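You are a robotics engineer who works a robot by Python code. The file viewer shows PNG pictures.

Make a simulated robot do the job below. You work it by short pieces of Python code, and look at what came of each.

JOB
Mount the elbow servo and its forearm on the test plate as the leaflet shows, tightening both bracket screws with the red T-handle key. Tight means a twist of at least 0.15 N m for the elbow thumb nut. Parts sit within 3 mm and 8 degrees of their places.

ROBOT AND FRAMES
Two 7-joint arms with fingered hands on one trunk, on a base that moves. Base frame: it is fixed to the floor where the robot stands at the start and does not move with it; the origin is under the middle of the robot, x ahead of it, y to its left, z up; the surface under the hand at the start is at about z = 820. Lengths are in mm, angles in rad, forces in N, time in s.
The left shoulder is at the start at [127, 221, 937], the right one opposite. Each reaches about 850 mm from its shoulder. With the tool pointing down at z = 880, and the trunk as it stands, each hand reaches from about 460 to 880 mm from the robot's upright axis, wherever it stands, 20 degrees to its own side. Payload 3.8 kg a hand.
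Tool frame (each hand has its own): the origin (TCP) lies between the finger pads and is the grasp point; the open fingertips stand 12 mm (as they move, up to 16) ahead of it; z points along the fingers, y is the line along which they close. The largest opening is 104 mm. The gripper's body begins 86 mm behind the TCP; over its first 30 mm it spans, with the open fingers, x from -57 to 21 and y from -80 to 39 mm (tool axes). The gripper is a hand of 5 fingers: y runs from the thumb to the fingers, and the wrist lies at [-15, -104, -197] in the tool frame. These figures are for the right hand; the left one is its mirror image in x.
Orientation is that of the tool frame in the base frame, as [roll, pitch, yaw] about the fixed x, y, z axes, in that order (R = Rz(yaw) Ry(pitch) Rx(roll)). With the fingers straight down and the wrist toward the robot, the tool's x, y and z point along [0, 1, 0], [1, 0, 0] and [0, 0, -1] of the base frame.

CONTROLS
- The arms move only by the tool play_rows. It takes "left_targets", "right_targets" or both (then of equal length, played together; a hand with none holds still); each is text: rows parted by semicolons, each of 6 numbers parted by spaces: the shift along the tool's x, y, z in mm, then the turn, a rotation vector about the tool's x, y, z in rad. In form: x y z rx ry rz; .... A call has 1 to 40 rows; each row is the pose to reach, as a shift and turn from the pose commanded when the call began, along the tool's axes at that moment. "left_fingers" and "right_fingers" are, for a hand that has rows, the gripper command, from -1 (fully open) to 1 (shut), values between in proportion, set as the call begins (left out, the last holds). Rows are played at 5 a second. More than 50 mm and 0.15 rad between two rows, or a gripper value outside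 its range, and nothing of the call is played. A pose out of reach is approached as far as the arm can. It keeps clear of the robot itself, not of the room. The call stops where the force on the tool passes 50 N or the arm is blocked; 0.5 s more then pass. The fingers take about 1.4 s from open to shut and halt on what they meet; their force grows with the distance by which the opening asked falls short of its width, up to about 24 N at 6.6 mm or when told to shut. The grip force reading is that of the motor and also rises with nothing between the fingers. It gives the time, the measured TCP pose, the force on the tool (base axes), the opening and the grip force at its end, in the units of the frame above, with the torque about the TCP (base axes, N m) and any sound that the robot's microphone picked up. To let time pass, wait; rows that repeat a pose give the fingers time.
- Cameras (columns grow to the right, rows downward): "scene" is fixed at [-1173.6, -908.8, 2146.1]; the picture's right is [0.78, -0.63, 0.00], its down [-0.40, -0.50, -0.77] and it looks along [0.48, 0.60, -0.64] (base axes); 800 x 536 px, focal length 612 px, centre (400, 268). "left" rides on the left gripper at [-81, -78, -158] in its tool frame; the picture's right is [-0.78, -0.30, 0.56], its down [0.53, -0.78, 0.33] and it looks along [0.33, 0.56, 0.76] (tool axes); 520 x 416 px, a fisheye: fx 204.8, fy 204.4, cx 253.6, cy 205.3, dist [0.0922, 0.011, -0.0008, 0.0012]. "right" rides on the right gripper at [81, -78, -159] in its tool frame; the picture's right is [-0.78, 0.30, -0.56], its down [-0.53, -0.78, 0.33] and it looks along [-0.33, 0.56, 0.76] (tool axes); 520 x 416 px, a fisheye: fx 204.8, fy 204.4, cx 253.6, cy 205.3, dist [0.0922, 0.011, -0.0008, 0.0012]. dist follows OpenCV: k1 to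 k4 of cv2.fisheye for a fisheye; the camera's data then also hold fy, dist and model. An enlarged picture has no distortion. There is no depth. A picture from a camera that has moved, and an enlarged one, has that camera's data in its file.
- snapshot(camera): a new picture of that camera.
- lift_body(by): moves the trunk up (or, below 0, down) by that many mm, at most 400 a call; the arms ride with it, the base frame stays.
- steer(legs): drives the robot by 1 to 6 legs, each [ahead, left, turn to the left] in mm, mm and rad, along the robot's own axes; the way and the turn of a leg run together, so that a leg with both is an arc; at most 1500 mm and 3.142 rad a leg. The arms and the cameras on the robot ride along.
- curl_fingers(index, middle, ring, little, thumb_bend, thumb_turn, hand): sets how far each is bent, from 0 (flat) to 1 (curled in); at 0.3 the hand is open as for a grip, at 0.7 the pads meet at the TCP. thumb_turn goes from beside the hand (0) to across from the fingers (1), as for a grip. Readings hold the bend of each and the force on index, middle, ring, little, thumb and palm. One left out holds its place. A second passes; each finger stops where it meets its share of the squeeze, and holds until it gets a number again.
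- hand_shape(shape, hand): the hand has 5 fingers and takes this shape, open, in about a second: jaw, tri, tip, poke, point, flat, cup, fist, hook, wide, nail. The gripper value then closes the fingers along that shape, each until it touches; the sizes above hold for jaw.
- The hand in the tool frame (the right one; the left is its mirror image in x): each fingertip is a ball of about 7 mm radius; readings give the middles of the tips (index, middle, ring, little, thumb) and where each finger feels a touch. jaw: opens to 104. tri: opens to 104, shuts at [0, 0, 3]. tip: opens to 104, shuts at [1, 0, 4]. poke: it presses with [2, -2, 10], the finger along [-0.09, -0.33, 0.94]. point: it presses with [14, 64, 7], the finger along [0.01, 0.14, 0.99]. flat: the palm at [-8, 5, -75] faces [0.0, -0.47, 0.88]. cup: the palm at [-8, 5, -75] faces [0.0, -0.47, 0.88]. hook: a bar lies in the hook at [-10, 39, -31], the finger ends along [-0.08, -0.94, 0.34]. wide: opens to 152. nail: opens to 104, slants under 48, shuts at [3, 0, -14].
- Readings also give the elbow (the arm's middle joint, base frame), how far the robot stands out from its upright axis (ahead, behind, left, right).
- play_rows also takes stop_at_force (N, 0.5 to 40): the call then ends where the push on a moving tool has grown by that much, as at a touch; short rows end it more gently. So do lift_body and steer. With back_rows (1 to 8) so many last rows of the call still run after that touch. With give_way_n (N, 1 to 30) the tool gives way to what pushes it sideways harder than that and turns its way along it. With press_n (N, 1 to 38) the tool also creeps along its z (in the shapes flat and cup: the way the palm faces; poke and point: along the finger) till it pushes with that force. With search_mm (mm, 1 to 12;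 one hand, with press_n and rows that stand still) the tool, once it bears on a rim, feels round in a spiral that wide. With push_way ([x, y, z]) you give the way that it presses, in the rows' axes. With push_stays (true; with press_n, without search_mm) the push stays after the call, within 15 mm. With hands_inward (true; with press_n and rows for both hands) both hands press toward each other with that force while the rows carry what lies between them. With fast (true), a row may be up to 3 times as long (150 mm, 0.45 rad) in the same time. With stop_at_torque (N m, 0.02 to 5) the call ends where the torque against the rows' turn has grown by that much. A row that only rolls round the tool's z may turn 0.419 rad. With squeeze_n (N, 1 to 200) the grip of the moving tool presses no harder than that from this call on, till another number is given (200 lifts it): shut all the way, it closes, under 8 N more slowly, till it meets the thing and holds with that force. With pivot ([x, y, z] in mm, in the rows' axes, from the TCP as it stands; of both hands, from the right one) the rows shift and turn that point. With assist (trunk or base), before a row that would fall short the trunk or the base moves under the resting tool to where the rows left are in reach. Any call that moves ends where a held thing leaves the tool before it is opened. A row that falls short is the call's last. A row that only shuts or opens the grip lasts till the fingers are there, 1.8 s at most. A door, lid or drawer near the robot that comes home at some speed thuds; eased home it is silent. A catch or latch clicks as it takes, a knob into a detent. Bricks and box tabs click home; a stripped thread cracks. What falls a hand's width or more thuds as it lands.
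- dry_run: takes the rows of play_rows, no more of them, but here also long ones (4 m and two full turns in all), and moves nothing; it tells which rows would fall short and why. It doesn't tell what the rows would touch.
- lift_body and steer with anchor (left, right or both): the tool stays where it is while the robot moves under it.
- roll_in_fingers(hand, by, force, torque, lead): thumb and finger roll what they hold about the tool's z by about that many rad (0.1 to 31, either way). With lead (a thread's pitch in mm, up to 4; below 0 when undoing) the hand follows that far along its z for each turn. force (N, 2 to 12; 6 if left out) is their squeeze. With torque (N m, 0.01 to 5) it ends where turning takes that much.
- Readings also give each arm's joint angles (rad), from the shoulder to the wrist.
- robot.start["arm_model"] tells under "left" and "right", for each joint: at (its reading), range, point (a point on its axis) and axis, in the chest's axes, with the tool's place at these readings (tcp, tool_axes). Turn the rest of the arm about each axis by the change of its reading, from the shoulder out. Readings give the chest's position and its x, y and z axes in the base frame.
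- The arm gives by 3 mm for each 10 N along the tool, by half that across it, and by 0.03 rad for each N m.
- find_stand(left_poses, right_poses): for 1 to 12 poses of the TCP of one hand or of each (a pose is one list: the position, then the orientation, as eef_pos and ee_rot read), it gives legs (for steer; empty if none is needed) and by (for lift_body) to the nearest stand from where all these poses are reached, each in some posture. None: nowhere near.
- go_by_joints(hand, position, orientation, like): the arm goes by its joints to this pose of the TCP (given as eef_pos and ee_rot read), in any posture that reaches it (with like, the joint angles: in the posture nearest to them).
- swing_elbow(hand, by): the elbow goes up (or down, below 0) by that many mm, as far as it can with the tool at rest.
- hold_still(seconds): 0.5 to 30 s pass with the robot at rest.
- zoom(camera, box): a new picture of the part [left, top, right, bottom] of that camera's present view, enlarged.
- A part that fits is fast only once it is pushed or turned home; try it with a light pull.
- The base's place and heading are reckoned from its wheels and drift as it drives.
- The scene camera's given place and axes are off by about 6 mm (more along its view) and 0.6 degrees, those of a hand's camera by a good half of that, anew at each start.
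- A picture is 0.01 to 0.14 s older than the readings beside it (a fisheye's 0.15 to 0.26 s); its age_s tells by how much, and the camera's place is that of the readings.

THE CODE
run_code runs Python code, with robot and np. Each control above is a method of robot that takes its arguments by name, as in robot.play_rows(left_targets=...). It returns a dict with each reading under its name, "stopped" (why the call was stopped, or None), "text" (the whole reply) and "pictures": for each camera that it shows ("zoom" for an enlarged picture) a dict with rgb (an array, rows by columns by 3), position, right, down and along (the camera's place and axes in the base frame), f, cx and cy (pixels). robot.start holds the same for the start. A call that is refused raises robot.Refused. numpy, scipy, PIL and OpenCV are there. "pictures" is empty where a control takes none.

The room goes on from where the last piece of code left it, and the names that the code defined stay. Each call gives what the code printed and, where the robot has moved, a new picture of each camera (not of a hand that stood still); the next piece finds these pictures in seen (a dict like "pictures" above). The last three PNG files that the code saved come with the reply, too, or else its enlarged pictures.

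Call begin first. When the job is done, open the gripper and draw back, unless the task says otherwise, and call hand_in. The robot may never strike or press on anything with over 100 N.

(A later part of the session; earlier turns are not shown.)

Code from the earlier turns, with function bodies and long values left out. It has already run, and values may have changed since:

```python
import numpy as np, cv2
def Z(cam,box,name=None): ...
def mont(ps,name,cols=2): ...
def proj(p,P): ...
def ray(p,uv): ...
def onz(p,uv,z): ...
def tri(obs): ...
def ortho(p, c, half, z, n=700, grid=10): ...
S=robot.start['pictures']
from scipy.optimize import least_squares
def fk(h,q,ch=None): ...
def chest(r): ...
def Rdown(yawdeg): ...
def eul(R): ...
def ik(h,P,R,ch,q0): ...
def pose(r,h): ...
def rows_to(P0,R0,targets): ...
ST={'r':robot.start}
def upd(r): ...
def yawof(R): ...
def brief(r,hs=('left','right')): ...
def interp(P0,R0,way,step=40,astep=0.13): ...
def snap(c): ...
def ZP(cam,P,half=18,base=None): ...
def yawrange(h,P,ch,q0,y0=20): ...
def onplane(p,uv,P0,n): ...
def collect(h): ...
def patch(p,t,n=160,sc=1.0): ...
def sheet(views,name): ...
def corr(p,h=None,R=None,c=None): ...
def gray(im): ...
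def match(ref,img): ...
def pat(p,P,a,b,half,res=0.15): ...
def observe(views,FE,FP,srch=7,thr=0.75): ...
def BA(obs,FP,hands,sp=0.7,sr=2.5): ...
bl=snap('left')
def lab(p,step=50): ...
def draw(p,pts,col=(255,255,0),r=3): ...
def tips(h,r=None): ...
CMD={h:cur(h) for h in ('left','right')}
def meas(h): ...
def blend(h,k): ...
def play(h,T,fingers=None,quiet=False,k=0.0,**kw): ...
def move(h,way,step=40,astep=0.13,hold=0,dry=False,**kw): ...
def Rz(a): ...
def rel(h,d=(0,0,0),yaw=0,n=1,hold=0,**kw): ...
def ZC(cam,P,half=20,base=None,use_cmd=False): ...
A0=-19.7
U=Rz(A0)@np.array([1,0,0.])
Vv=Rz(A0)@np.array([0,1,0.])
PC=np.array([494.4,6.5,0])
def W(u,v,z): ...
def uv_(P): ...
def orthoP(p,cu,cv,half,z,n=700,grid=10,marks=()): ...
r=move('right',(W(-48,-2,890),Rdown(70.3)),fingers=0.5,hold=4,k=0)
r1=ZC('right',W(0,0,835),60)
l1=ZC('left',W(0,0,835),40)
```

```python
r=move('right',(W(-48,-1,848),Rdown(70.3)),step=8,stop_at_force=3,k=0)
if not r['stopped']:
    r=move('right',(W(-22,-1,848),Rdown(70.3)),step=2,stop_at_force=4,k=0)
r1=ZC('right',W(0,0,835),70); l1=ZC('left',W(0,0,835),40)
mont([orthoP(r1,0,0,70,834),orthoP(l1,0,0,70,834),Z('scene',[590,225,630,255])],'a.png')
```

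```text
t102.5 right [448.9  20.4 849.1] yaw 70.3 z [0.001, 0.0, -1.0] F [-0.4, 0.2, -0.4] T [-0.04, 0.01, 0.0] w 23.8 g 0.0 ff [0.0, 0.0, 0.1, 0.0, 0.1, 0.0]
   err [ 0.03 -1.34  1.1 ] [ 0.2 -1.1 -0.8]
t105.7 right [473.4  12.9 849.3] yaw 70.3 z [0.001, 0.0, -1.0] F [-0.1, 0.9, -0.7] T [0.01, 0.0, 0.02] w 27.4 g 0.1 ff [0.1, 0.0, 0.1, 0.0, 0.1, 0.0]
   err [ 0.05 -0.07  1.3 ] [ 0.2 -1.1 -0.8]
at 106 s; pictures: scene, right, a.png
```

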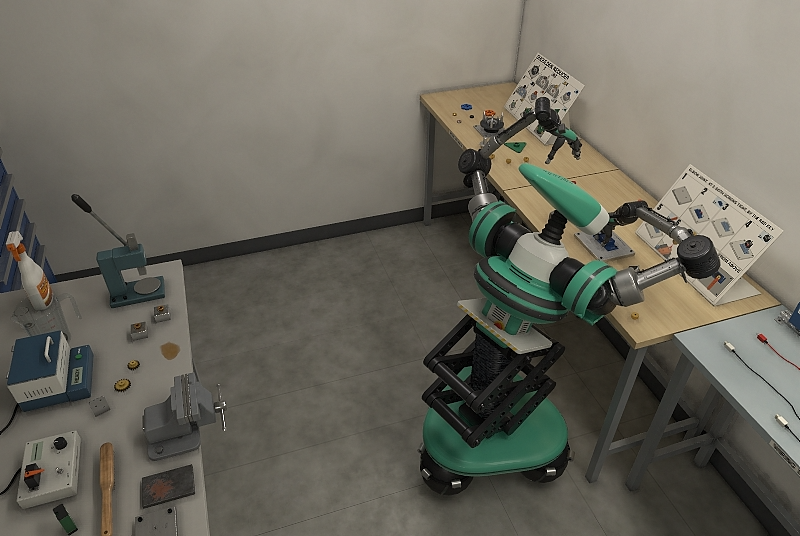

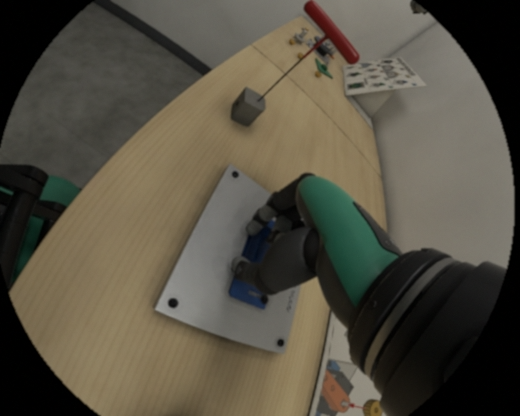

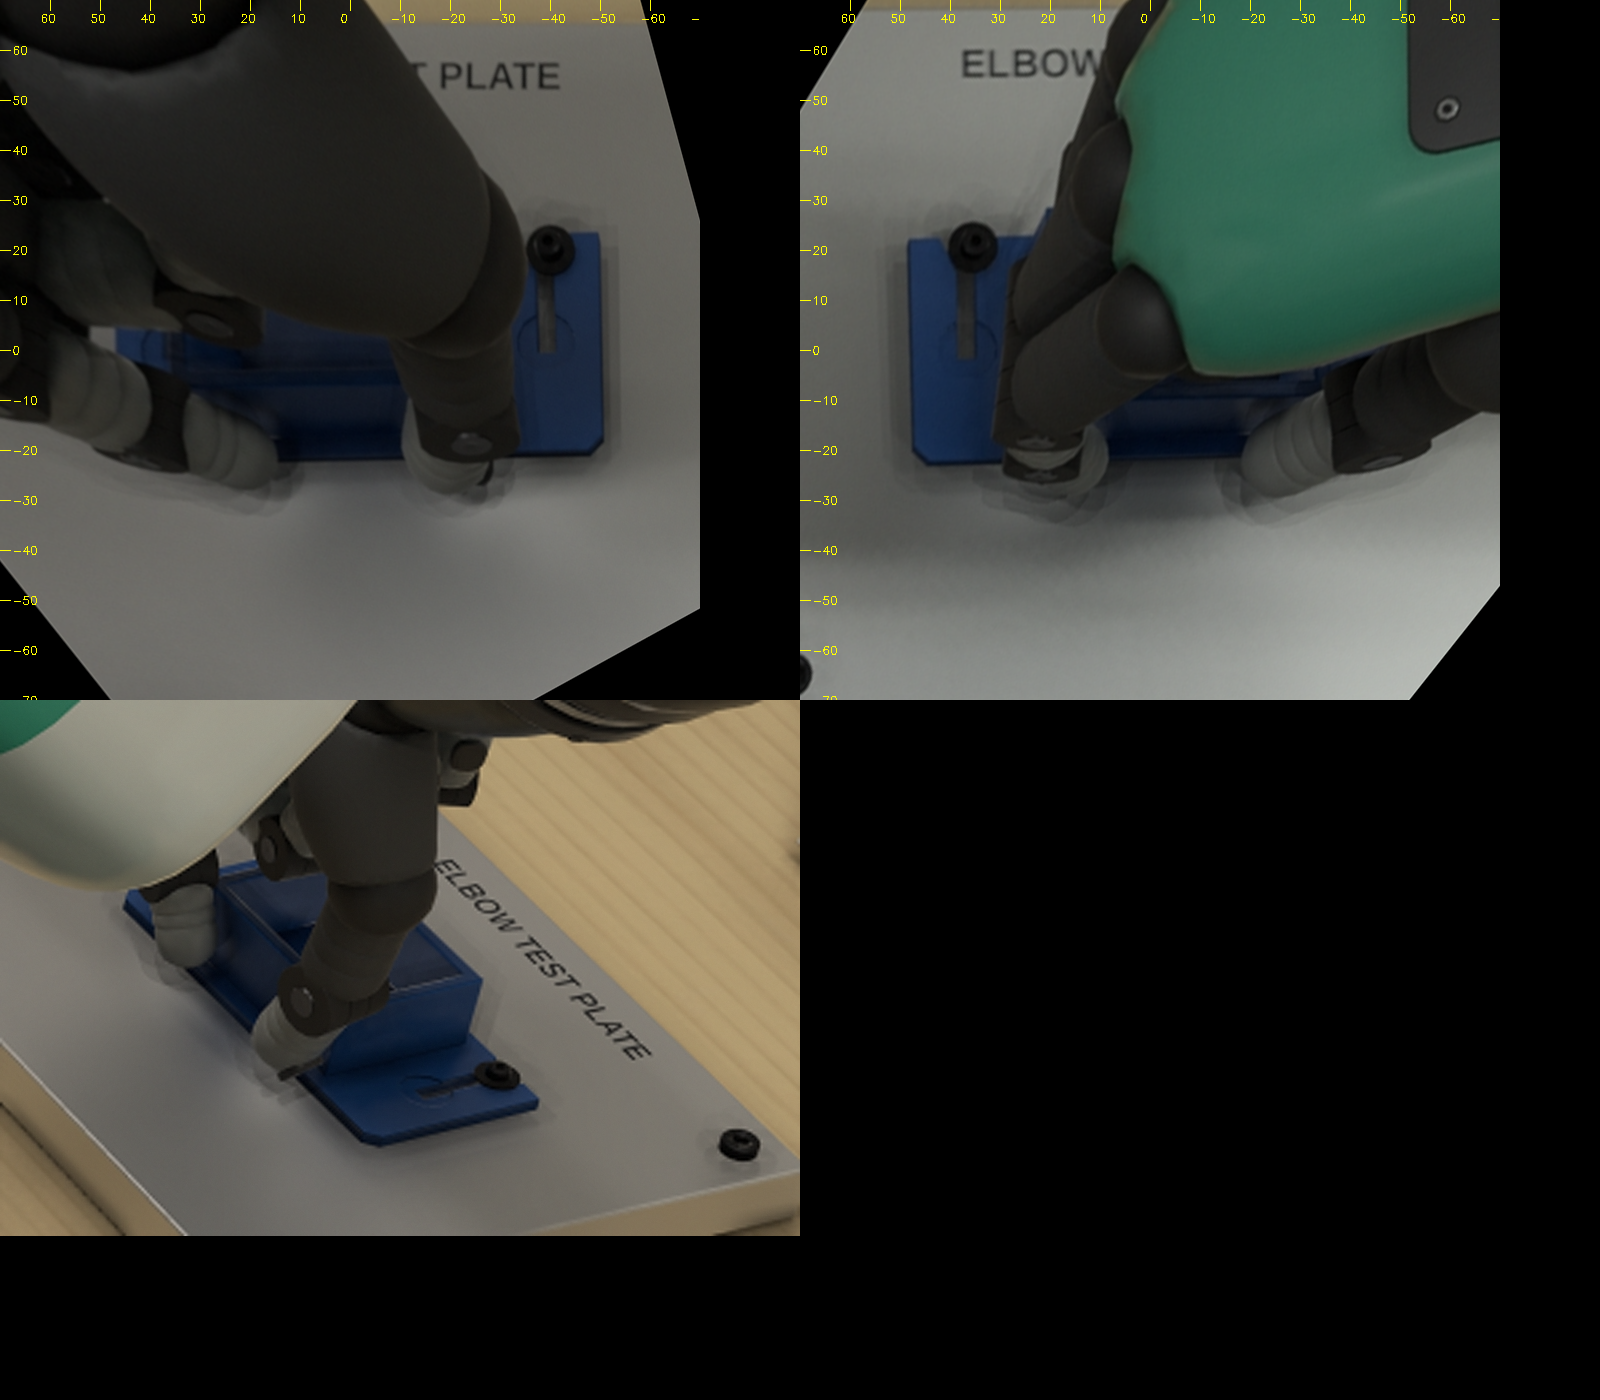

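```python
r=move('right',(W(-1,-1,848),Rdown(70.3)),step=1,stop_at_force=3.5,k=0)
print(uv_(meas('right')[0]))
r=upd(robot.hold_still(seconds=0.6)); brief(r,('right',))
r1=ZC('right',W(15,0,835),70); l1=ZC('left',W(15,0,835),36)
mont([orthoP(r1,15,0,60,834),orthoP(l1,15,0,60,834)],'a.png'); Z('scene',[590,225,630,255],'b.png');
```

```text
t110.4 right [491.4   5.9 849. ] yaw 70.3 z [0.001, 0.0, -1.0] F [-3.5, 1.5, 0.7] T [-0.04, 0.01, -0.02] w 26.3 g 0.1 ff [1.2, 0.1, 0.1, 0.0, 2.9, 0.1]
   err [-1.72  0.    1.  ] [ 0.2 -1.1 -0.8]
[ -2.62  -1.58 849.  ]
t111.0 right [491.4   6.1 849. ] yaw 70.1 z [0.002, 0.002, -1.0] F [-3.3, 2.1, 1.4] T [0.0, -0.02, -0.06] w 23.0 g 0.0 ff [1.4, 0.0, 0.1, 0.0, 3.5, 0.0]
at 111 s; pictures: scene, right, a.png, b.png
```

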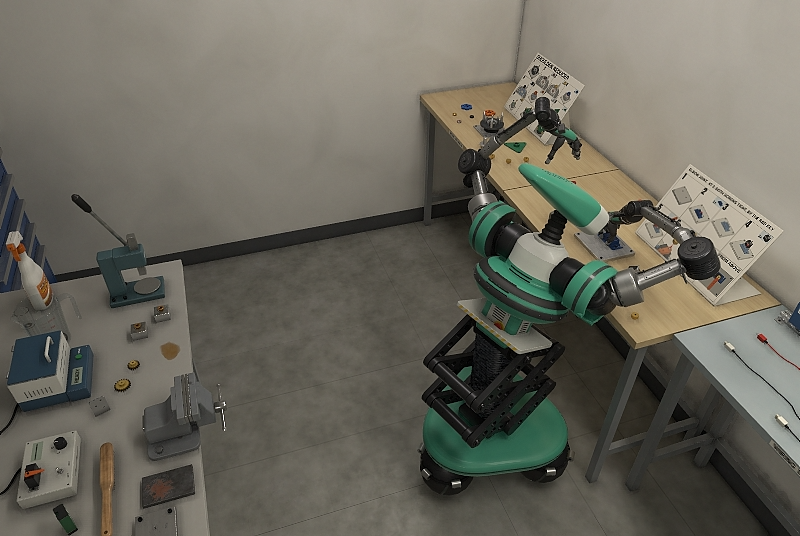

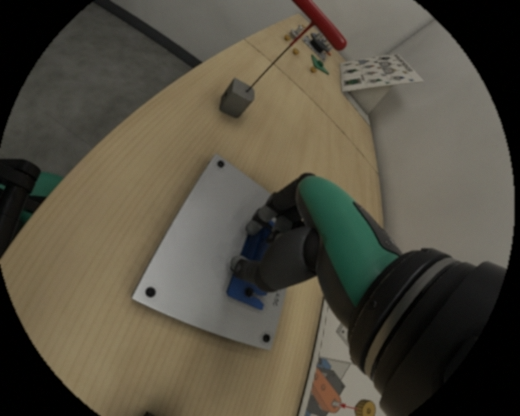

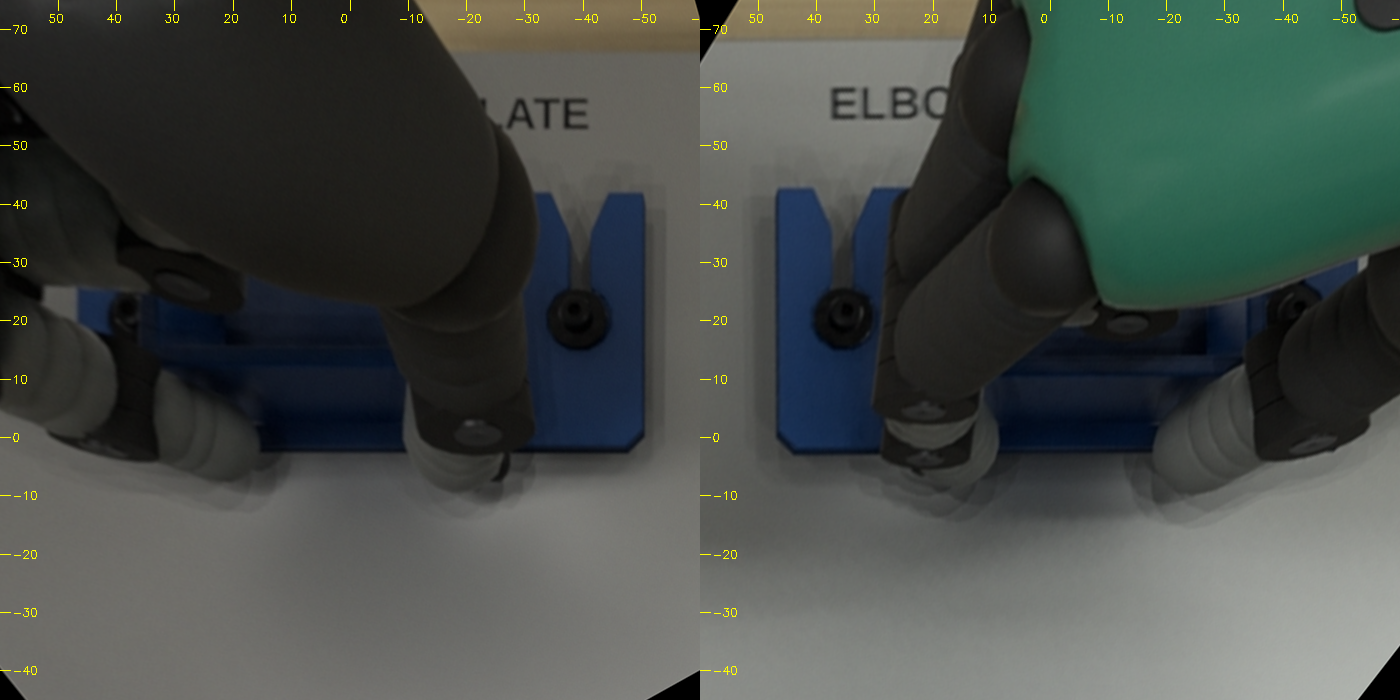

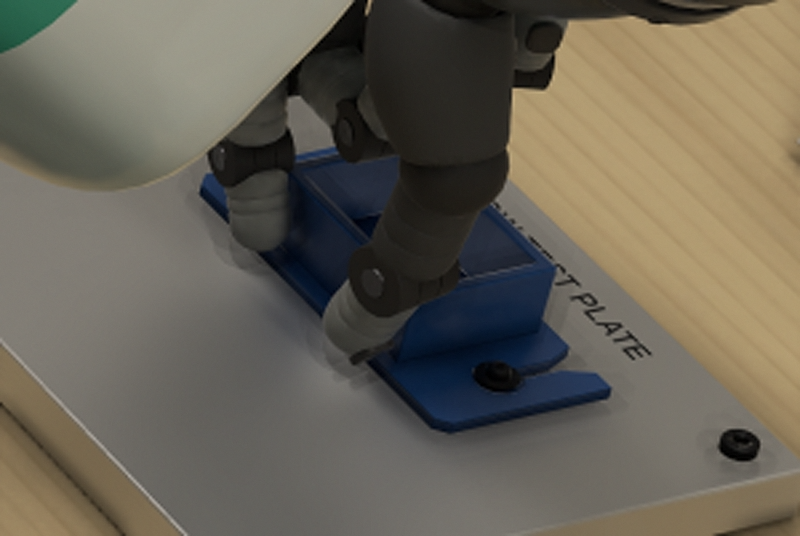

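```python
move('right',[(W(-15,-1,848),Rdown(70.3)),(W(-20,-1,900),Rdown(70.3))],step=10,k=0)
r=move('right',(W(95,-30,900),Rdown(70.3)),dry=True)
r=move('right',(W(60,-10,885),Rdown(70.3)),hold=2)
sR=ZC('right',W(20,-38.5,837),12); sL=ZC('right',W(20,36.5,837),12); al=ZC('right',W(20,0,837),70)
def boost(im,g=0.5):
    im=im['rgb'] if isinstance(im,dict) else im
    return (255*(im/255.)**g).astype(np.uint8)
mont([boost(orthoP(sR,20,-38.5,8,838,520,2)),boost(orthoP(sL,20,36.5,8,838,520,2)),al],'a.png',3)
print('seam',uv_(onz(S['left'],(199,345),820)),uv_(onz(S['left'],(200,260),820)))
print('front edge',uv_(onz(S['left'],(300,378),820)),uv_(onz(S['left'],(420,381),820)))
print('leg',tri([(S['left'],(188,365)),(bl,(209,365))]),uv_(onz(bl,(207,356),700)),uv_(onz(bl,(221,410),400)))
print('back bench',uv_(onz(S['scene'],(200,440),820)),uv_(onz(S['scene'],(183,262),820)))
print('base',uv_(onz(S['scene'],(440,490),0)),uv_(onz(S['scene'],(555,478),0)))
mont([Z('left',[170,320,290,410])],'b.png')
```

```text
t112.9 right [476.3  12.4 901.5] yaw 70.3 z [0.003, -0.0, -1.0] F [-0.7, -0.8, 0.3] T [0.04, -0.01, -0.07] w 27.7 g 0.1 ff [0.0, 0.0, 0.0, 0.0, 0.0, 0.0]
   err [1.07 0.1  1.5 ] [-0.5 -3.  -0.8]
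every row is in reach
t114.1 right [548.2 -21.3 885. ] yaw 70.3 z [0.001, 0.0, -1.0] F [0.0, 0.0, -0.4] T [0.01, 0.02, 0.0] w 27.7 g 0.1 ff [0.0, 0.0, 0.0, 0.0, 0.0, 0.0]
   err [0.68 1.84 0.  ] [ 0.2 -1.1 -0.8]
seam [-150.73  438.32  820.  ] [105.98 446.36 820.  ]
front edge [-183.49  131.75  820.  ] [-180.84  -97.52  820.  ]
leg (array([462.87, 555.87, 849.39]), [np.float64(35.19211527631748), np.float64(35.19399135382607)]) [-192.95  725.16  700.  ] [-489.88 1062.12  400.  ]
back bench [-1440.99  -389.87   820.  ] [-1432.31   366.78   820.  ]
base [-703.91 -281.15    0.  ] [-262.01 -380.3     0.  ]
at 114 s; pictures: scene, right, a.png, b.png
```

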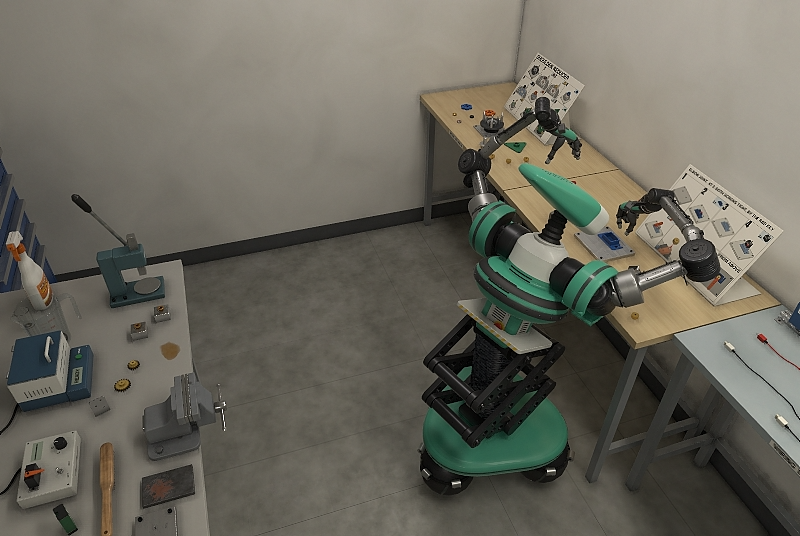

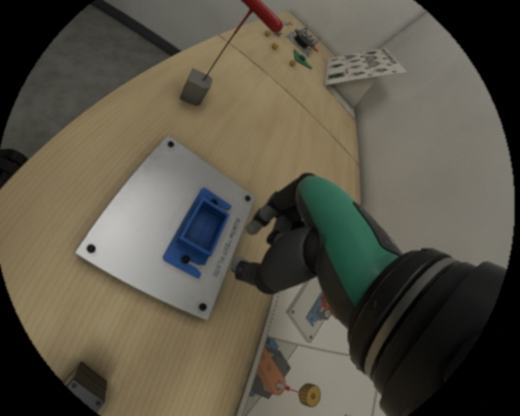

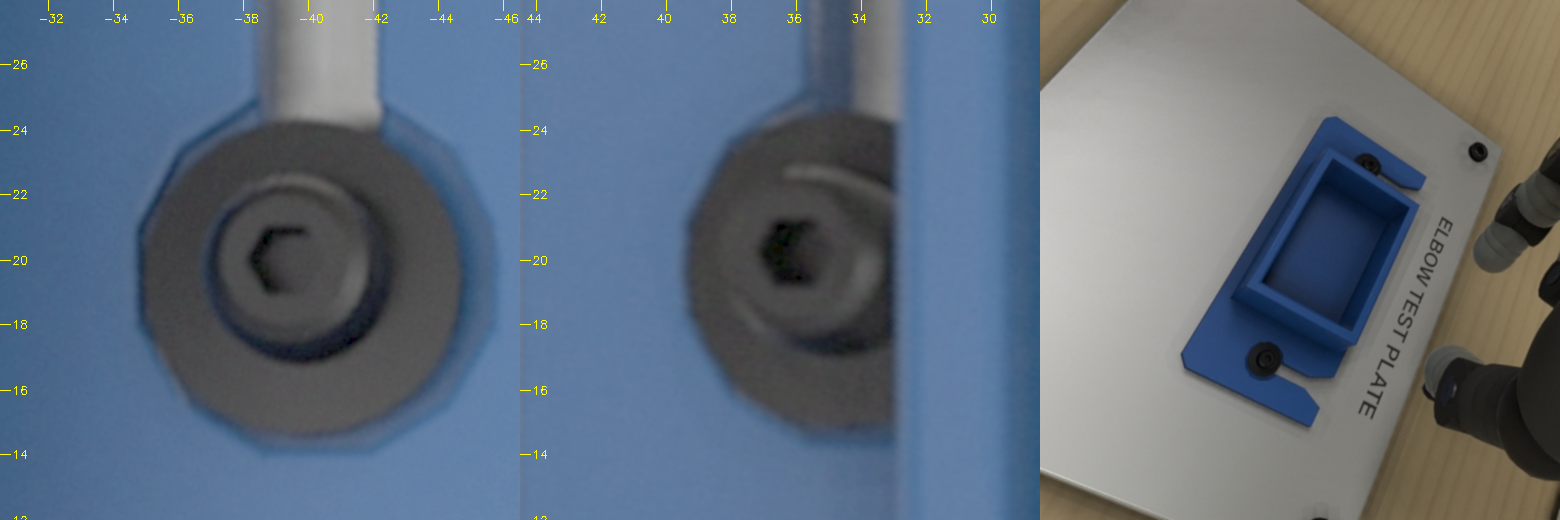

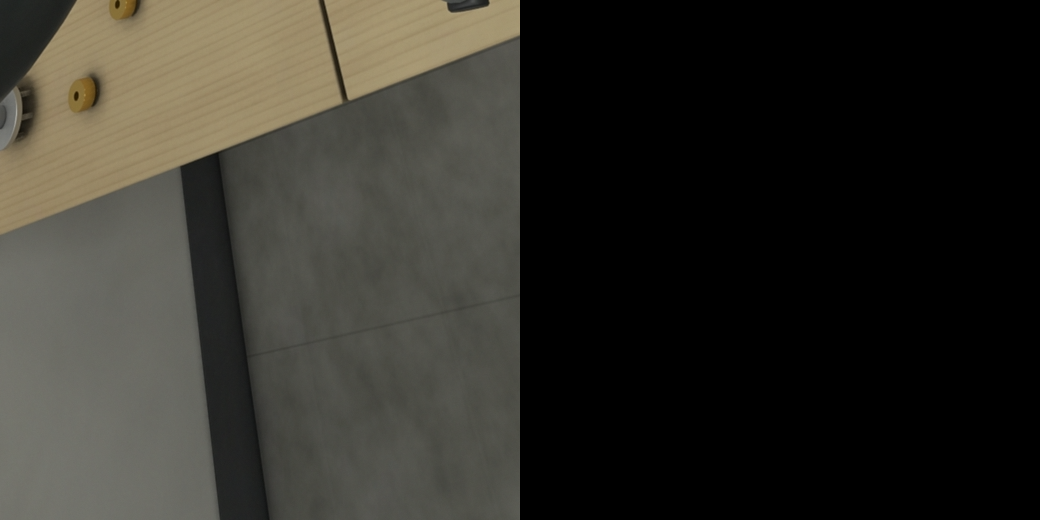

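```python
move('right',[(W(40,-40,950),Rdown(70.3)),((460,-200,1000),Rdown(50)),((420,-270,1000),Rdown(20))])
r=upd(robot.lift_body(by=120)); print(r['text'])
for h in CMD: CMD[h]=meas(h)
r=upd(robot.steer(legs=[[-105,38,0],[0,0,np.radians(A0)+0.003]])); print(r['stopped'],r['robot x, y, heading'])
for h in CMD: CMD[h]=meas(h)
```

```text
t116.9 right [ 419.8 -272.3 1000.2] yaw 20.0 z [-0.001, 0.002, -1.0] F [0.0, 0.2, 0.4] T [0.0, 0.0, 0.01] w 27.7 g 0.0 ff [0.1, 0.1, 0.0, 0.1, 0.0, 0.0]
   err [-0.2 -2.3  0.2] [1.7 1.2 0.1]
time_s: 118.9
left_eef_pos: [470.5, 230.7, 1198.6]
left_ee_rot: [3.134, -0.005, 1.221]
left_force: [0.2, 0.7, 0.5]
left_wrist_torque: [0.02, -0.01, -0.02]
left_grip_width: 103.8
left_gripper_force: 0.1
left_shape: jaw
left_bend: [0.3, 0.3, 0.3, 0.3, 0.3, 0.97]
left_finger forces: [0.0, 0.0, 0.0, 0.0, 0.0, 0.1]
left_fingertips: [[-6.2, 58.2, 3.5], [10.5, 59.8, 3.1], [28.1, 60.4, 0.0], [42.8, 56.9, -19.0], [0.1, -59.0, 1.4]]
left_joint angles: [1.854, 0.862, -0.62, 1.773, 1.457, -1.981, 0.452]
left_elbow: [272.5, 430.2, 1120.6]
right_eef_pos: [422.4, -271.2, 1120.1]
right_ee_rot: [-3.138, -0.004, 1.923]
right_force: [0.0, -0.3, 0.2]
right_wrist_torque: [0.01, 0.0, 0.0]
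right_grip_width: 27.7
right_gripper_force: 0.0
right_shape: tip
right_bend: [0.6, 0.93, 0.95, 0.96, 0.59, 1.0]
right_finger forces: [0.1, 0.0, 0.0, 0.0, 0.0, 0.0]
right_fingertips: [[0.5, 20.5, 4.2], [-8.2, -4.1, -46.9], [-24.7, -6.0, -55.9], [-35.6, -7.8, -62.3], [0.5, -20.5, 2.5]]
right_joint angles: [0.314, 1.84, 0.553, 2.1, 1.957, -1.346, 0.344]
right_elbow: [86.4, -499.3, 1177.2]
trunk travel left (down, up): [-169.0, 287.0]
robot x, y, heading: [-0.9, -0.2, -0.003]
stands out: [549.0, 324.0, 512.0, 573.0]
chest position: [34.1, -0.6, 1093.2]
chest axes: [[0.9765, 0.0, -0.2154], [0.0, 1.0, 0.0], [0.2154, 0.0, 0.9765]]
None [-106.7, 35.3, -0.334]
at 121 s; pictures: scene, right, left
```

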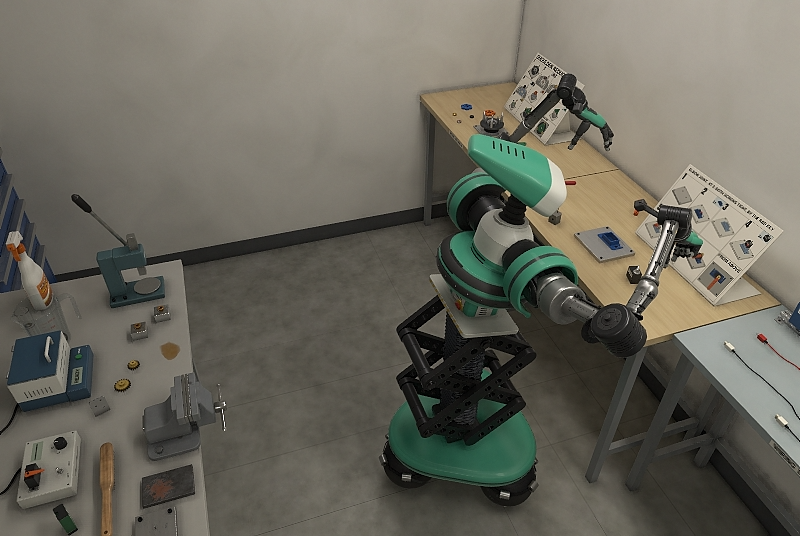

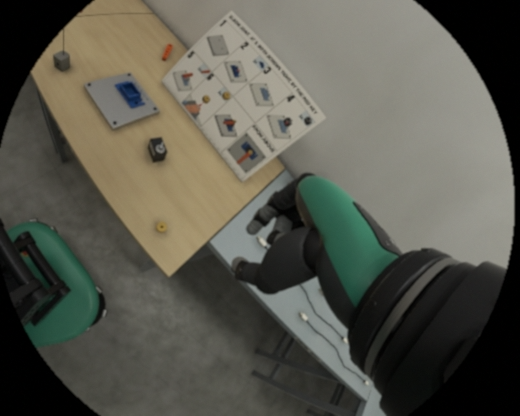

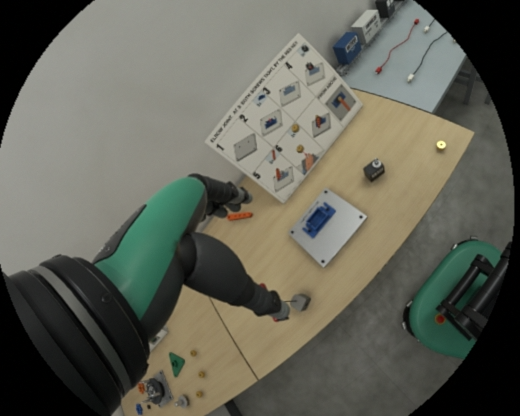

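```python
def rob(): 
    x,y,hd=ST['r']['robot x, y, heading']; return uv_((x,y,0))[:2],np.degrees(hd)-A0
print(rob())
r=upd(robot.steer(legs=[[-5,480,0]])); print(r['stopped'],rob())
for h in CMD: CMD[h]=meas(h)
print(uv_(CMD['right'][0]),yawof(CMD['right'][1])-A0)
def RD(y): return Rdown(y+A0)
def reach(h,P,ys,via=None):
    P0,R0=CMD[h]; way=([via] if via else [])+[(P,RD(y)) for y in ys]
    t=robot.dry_run(**{h+'_targets':rows_to(P0,R0,way)})['text'].split('\n')[0]; return t[:150]
ru,rv=rob()[0]
for (x,y) in [(480,-120),(480,-200),(480,-280),(440,-240),(520,-240)]:
    P=W(ru+x,rv+y,1000)
    print((x,y),'+',reach('right',P,[20,60,90,110,130,150,170]))
    print((x,y),'-',reach('right',P,[20,-20,-50,-70,-90,-110,-130]))
```

```text
(array([-575.63, -175.51]), np.float64(0.563209642630504))
None (array([-590.82,  295.  ]), np.float64(0.3340265245781744))
[-165.14   28.39 1121.1 ] 20.45654870527013
(480, -120) + right hand would fall short: row 7 (row 7: joint 2 at its end (1 is at the shoulder); short by 0.0 mm and 0.227 rad; another posture of the arm reache
(480, -120) - right hand would fall short: row 4, 5, 6, 7 (row 4: joint 2, 6 at its end (1 is at the shoulder); short by 2.0 mm and 0.175 rad; another posture of th
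(480, -200) + every row is in reach
(480, -200) - right hand would fall short: row 6, 7 (row 6: joint 2, 6 at its end (1 is at the shoulder); short by 2.0 mm and 0.122 rad; another posture of the arm 
(480, -280) + every row is in reach
(480, -280) - every row is in reach
(440, -240) + every row is in reach
(440, -240) - every row is in reach
(520, -240) + right hand would fall short: row 7 (row 7: joint 2, 6 at its end (1 is at the shoulder); short by 2.0 mm and 0.122 rad; another posture of the arm rea
(520, -240) - right hand would fall short: row 7 (row 7: joint 2, 6 at its end (1 is at the shoulder); short by 2.0 mm and 0.349 rad; another posture of the arm rea
at 125 s; pictures: scene, right, left
```

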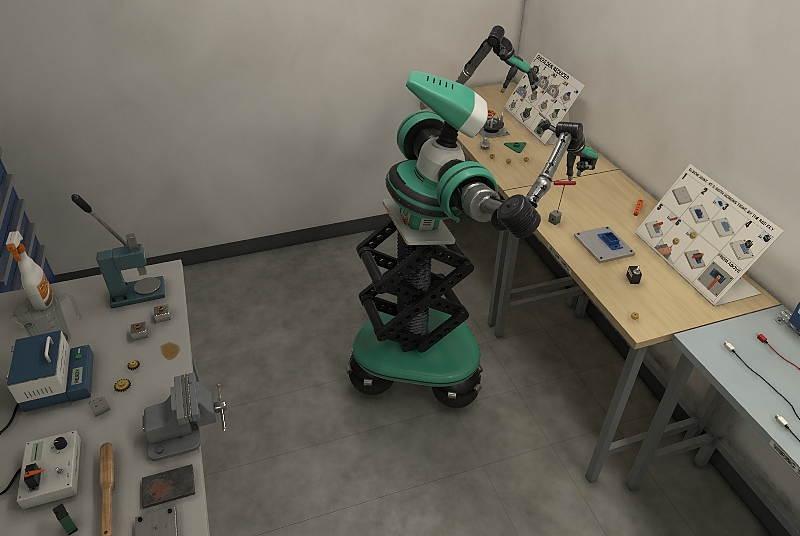

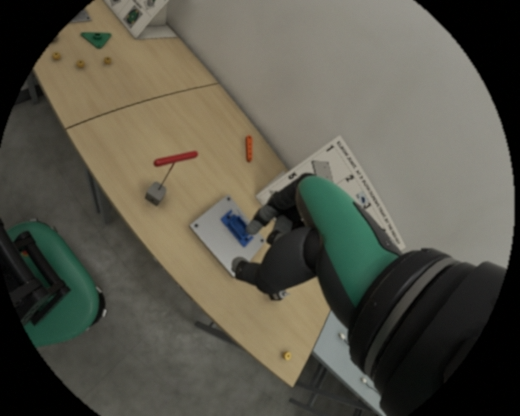

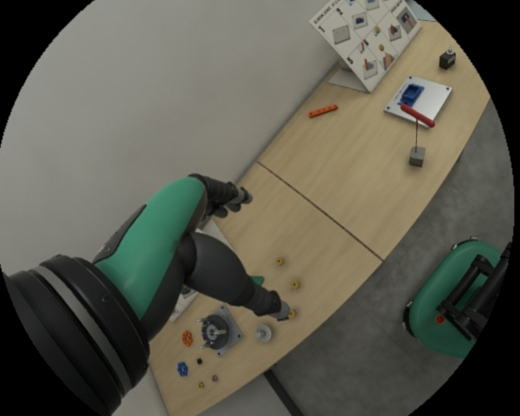

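```python
upd(robot.hand_shape(shape='tri',hand='right'))
KP=W(-97,180,985)
move('right',(W(-110,140,1060),RD(10)),fingers=0,hold=2)
k1=ZC('right',KP-np.array([0,0,50]),62); k1h=ZC('right',W(-97,180,850),18)
move('right',(W(-70,160,1060),RD(100)),hold=2)
k2=ZC('right',KP-np.array([0,0,50]),62); k2h=ZC('right',W(-97,180,850),18)
mont([k1,k2,k1h,k2h],'a.png')
```

```text
t127.6 right [ 438.6  172.4 1058.7] yaw -9.6 z [0.001, 0.002, -1.0] F [0.1, -0.4, 0.3] T [0.01, 0.0, -0.01] w 51.4 g 0.0 ff [0.1, 0.1, 0.1, 0.0, 0.0, 0.0]
   err [ 0.57 -2.99 -1.3 ] [ 1.9 -0.9  2.5]
t130.8 right [ 483.3  179.8 1060.9] yaw 80.6 z [0.002, -0.002, -1.0] F [0.0, 0.4, 0.0] T [-0.01, 0.0, 0.01] w 51.9 g 0.0 ff [0.0, 0.0, 0.0, 0.1, 0.0, 0.1]
   err [ 0.87 -0.93  0.9 ] [-1.9 -1.7  4.7]
at 131 s; pictures: scene, right, a.png
```

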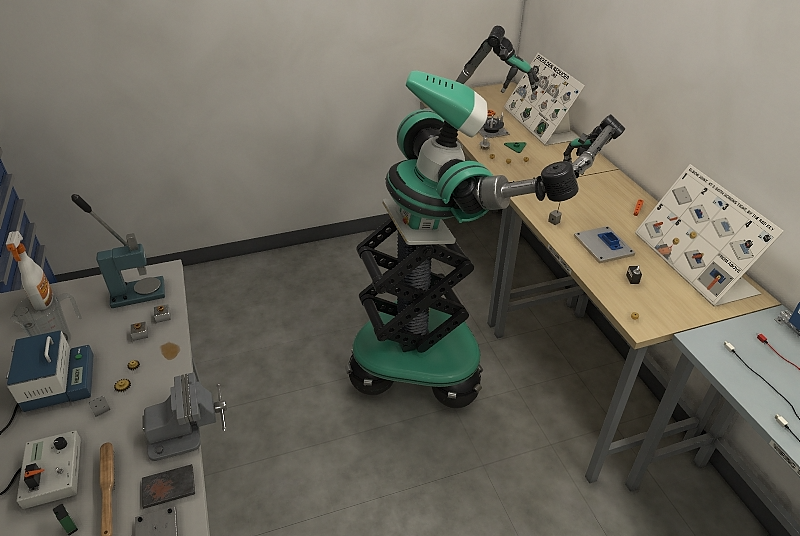

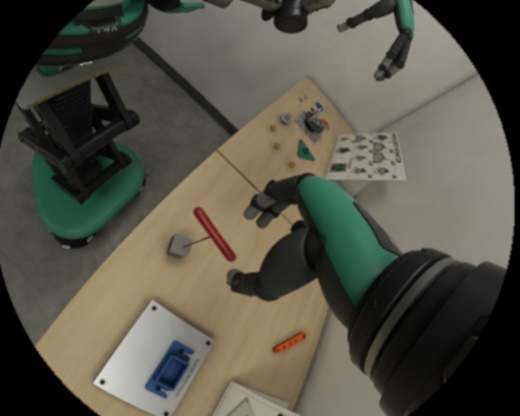

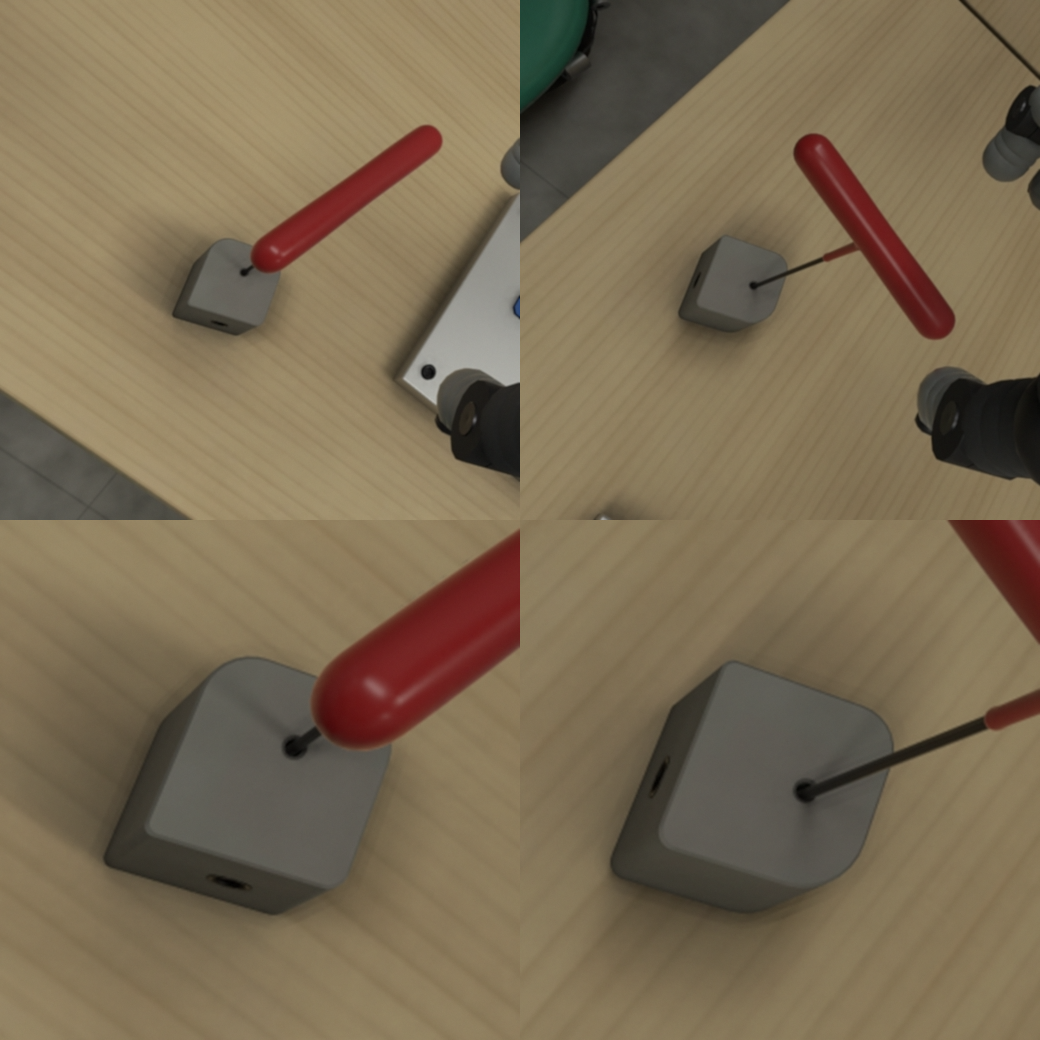

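```python
def redmask(im):
    f=im.astype(float); return ((f[...,0]>1.6*f[...,1])&(f[...,0]>1.5*f[...,2])&(f[...,0]>35)).astype(np.uint8)
def outline(m,op=9):
    m=cv2.morphologyEx(m,cv2.MORPH_CLOSE,np.ones((5,5),np.uint8))
    cs,_=cv2.findContours(m,cv2.RETR_EXTERNAL,cv2.CHAIN_APPROX_NONE); return max(cs,key=cv2.contourArea)[:,0].astype(float)
def rays(p,uv):
    d=np.stack([(uv[:,0]-p['cx'])/p['f'],(uv[:,1]-p['cy'])/p['f'],np.ones(len(uv))],1); d/=np.linalg.norm(d,axis=1)[:,None]
    return d@np.array([p['right'],p['down'],p['along']])
def segdist(C,D,A,B):
    s=np.linspace(0,1,200)[:,None]; X=A+(B-A)*s-C
    t=X@D.T; d2=(X**2).sum(1)[:,None]-t**2; return np.sqrt(np.maximum(d2.min(0),0))
def fitcaps(ps,A,B):
    dat=[(p['position'],rays(p,outline(redmask(p['rgb']))[::3])) for p in ps]
    f=lambda x: np.concatenate([segdist(C,D,x[:3],x[3:6])-x[6] for C,D in dat])
    s=least_squares(f,np.r_[A,B,6.5],loss='cauchy',f_scale=0.3); return s.x[:3],s.x[3:6],s.x[6],np.median(np.abs(s.fun))
A_,e=tri([(k1,(268,254)),(k2,(293,153))]); B_,e2=tri([(k1,(427,140)),(k2,(415,318))]); print(uv_(A_),e,uv_(B_),e2)
A_,B_,rad,e=fitcaps([k1,k2],A_,B_); print(uv_(A_),uv_(B_),rad,e,np.linalg.norm(A_-B_))
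HO,e=tri([(k1h,(295,227)),(k2h,(286,272))]); print('hole',uv_(HO),e)
HC=(A_+B_)/2; print('centre',uv_(HC),'dir',np.degrees(np.arctan2(*(uv_(B_)-uv_(A_))[[1,0]])))
print(uv_(onz(k1h,(295,227),850)),uv_(onz(k2h,(286,272),850)))
```

```text
[-121.26  186.93  981.93] [np.float64(0.19158396165389086), np.float64(0.19159816136596744)] [-51.78 169.07 983.5 ] [np.float64(0.7377281909454505), np.float64(0.7377921186139904)]
[-121.16  186.44  983.66] [-51.13 169.45 980.39] 6.03340157028573 0.16379464588317028 72.13536101354852
hole [-91.92 179.4  851.51] [np.float64(0.12528020887711527), np.float64(0.12528952883227598)]
centre [-86.15 177.94 982.02] dir -13.641974979796267
[-91.36 179.34 850.  ] [-91.85 179.79 850.  ]
at 131 s; pictures: none, as the robot has not moved
```

```python
zt=(HO-HC); zt/=np.linalg.norm(zt); xt=A_-B_; xt-=zt*(zt@xt); xt/=np.linalg.norm(xt); RK=np.column_stack([xt,np.cross(zt,xt),zt])
print(yawof(RK)-A0, zt)
GK=HC-4*zt
move('right',(GK-45*zt,RK),fingers=0.1,hold=1)
r=move('right',(GK,RK),step=8,hold=1,stop_at_force=3,k=0)
k3=ZC('right',HC+20*zt,62); kl=ZC('left',HC+10*zt,20)
def capspts(A,B,r=6): return [A,B,(A+B)/2]
mont([draw(draw(k3,capspts(A_,B_)),tips('right'),(0,255,0)),draw(draw(kl,capspts(A_,B_)),tips('right'),(0,255,0)),Z('scene',[545,160,590,200])],'a.png',3)
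```

```text
76.35705051035791 [-0.04  0.03 -1.  ]
t132.0 right [ 473.2  202.8 1031.9] yaw 56.4 z [-0.039, 0.026, -0.999] F [0.4, 0.5, -0.8] T [0.04, -0.01, 0.02] w 46.6 g 0.0 ff [0.1, 0.0, 0.0, 0.2, 0.1, 0.0]
   err [-1.93  0.97  0.93] [ 1.   1.1 -4.7]
t134.3 right [472.3 202.5 986.2] yaw 56.6 z [-0.038, 0.028, -0.999] F [-0.8, -0.1, 0.1] T [0.0, -0.02, 0.06] w 46.6 g 0.0 ff [0.1, 0.0, 0.0, 0.0, 0.0, 0.0]
   err [-1.13 -0.47  0.18] [ 2.6 -0.  -0.8]
at 134 s; pictures: scene, right
```

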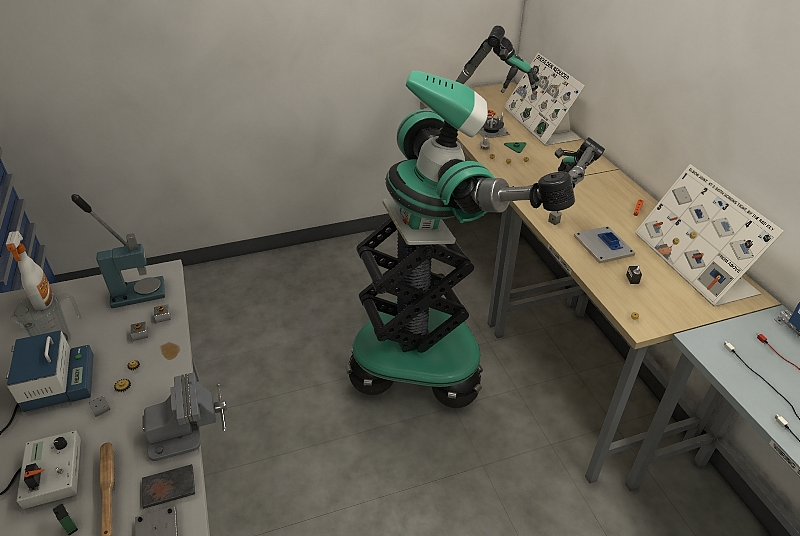

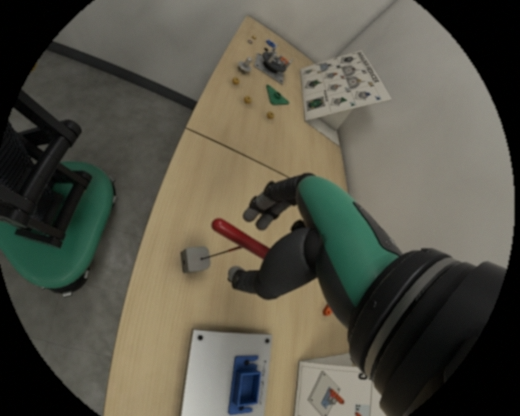

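```python
ru,rv=rob()[0]
move('left',(W(-110,470,1000),RD(-70)),dry=True)
move('left',[(W(-110,500,1080),RD(-50)),(W(-130,420,900),RD(-80))],dry=True)
upd(robot.hand_shape(shape='fist',hand='left'))
r=move('left',[(W(-110,500,1080),RD(-50)),(W(-130,420,900),RD(-80))],hold=1)
k3=ZC('right',HC+20*zt,62); kl=ZC('left',HC+10*zt,30)
mont([draw(draw(k3,capspts(A_,B_)),tips('right'),(0,255,0)),draw(draw(kl,capspts(A_,B_)),tips('right'),(0,255,0))],'a.png',2)
```

```text
every row is in reach
every row is in reach
t138.5 left [512.1 445.8 902.1] yaw -100.0 z [0.0, 0.001, -1.0] F [-0.4, -0.2, 0.3] T [0.02, 0.0, -0.01] w 96.3 g 0.0 ff [0.1, 0.0, 0.1, 0.0, 0.0, 0.0]
   err [-1.49  0.06  2.1 ] [ 0.6 -0.1 -5.7]
at 139 s; pictures: scene, left, a.png
```

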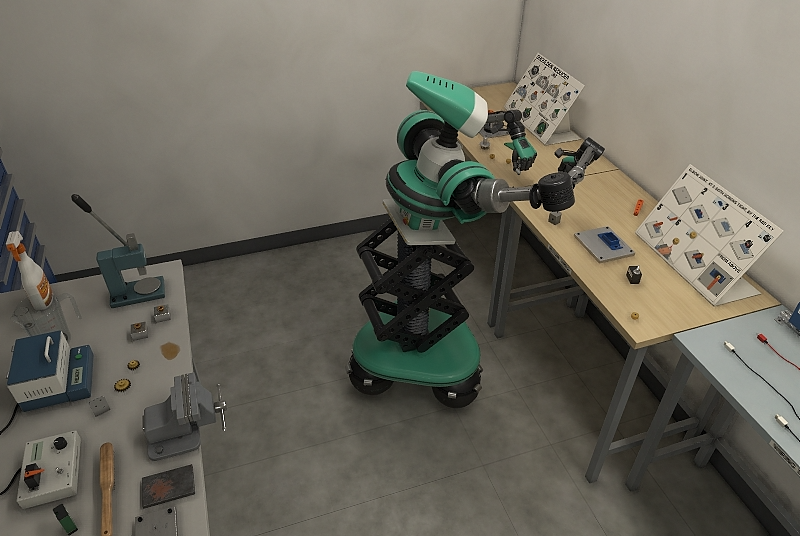

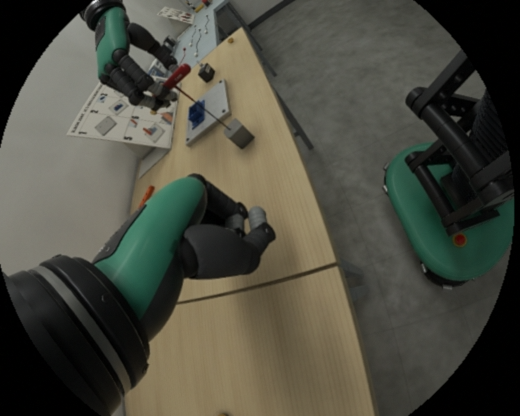

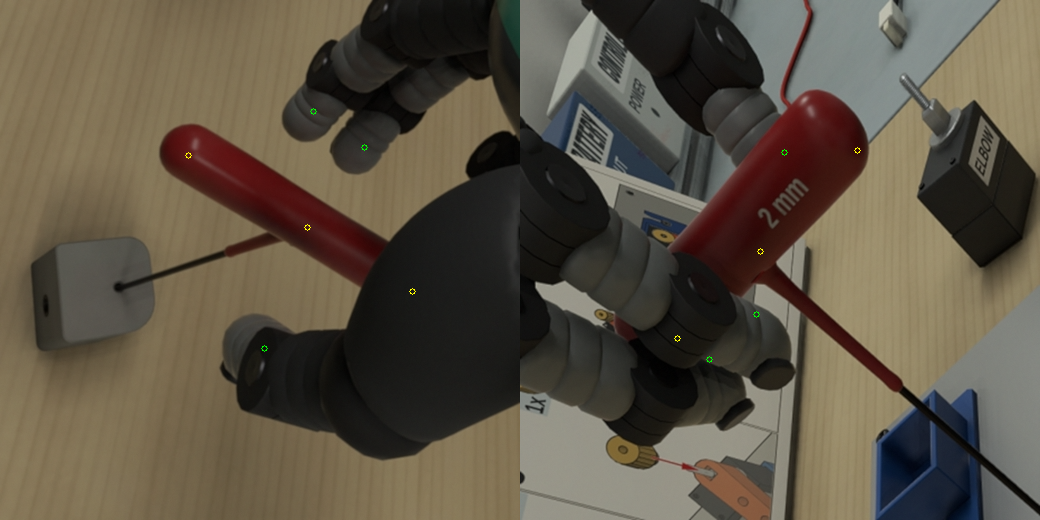

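```python
def look(p,T,half,n=600,up=(0,0,1),grid=0):
    T=np.asarray(T,float); a=T-p['position']; D=np.linalg.norm(a); a/=D
    rt=np.cross(a,up); rt/=np.linalg.norm(rt); dn=np.cross(a,rt); f=n/2*D/half
    q=dict(position=p['position'],right=rt,down=dn,along=a,f=f,cx=(n-1)/2,cy=(n-1)/2,corr=True)
    jj,ii=np.meshgrid(np.arange(n),np.arange(n))
    P=T+((jj-q['cx'])*D/f)[...,None]*rt+((ii-q['cy'])*D/f)[...,None]*dn
    uv=proj(p,P).astype(np.float32); q['rgb']=np.ascontiguousarray(cv2.remap(p['rgb'],uv[...,0],uv[...,1],cv2.INTER_CUBIC)); q['mm']=D/f
    return q
def LK(cam,T,half,n=600,base=None,up=(0,0,1)):
    b=base or snap(cam)
    if cam!='scene' and not b.get('corr'): b=corr(b,cam,meas(cam)[1])
    D=np.linalg.norm(np.asarray(T)-b['position']); hp=max(8,half*1.42/D*b['f']*1.15+1)
    return look(ZC(cam,T,hp,b),T,half,n,up)
r=rel('right',hold=3,fingers=0.6)
k3=LK('right',HC,45); kl=LK('left',HC,45)
mont([lab(boost(k3,.7)),lab(boost(kl,.7))],'a.png',2)
print(r['right_fingertips'])
```

```text
t140.5 right [472.2 202.5 986.4] yaw 56.6 z [-0.038, 0.028, -0.999] F [-0.3, -0.2, -0.5] T [-0.02, -0.04, 0.0] w 18.8 g 0.1 ff [0.0, 0.0, 0.1, 0.0, 0.0, 0.0]
   err [-1.23 -0.47  0.38] [ 2.6 -0.  -0.8]
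[[9.6, 16.5, 4.0], [-8.6, 16.8, 3.8], [-24.9, -7.1, -54.8], [-36.4, -8.0, -61.0], [-0.1, -17.9, 3.4]]
at 141 s; pictures: scene, right, a.png
```

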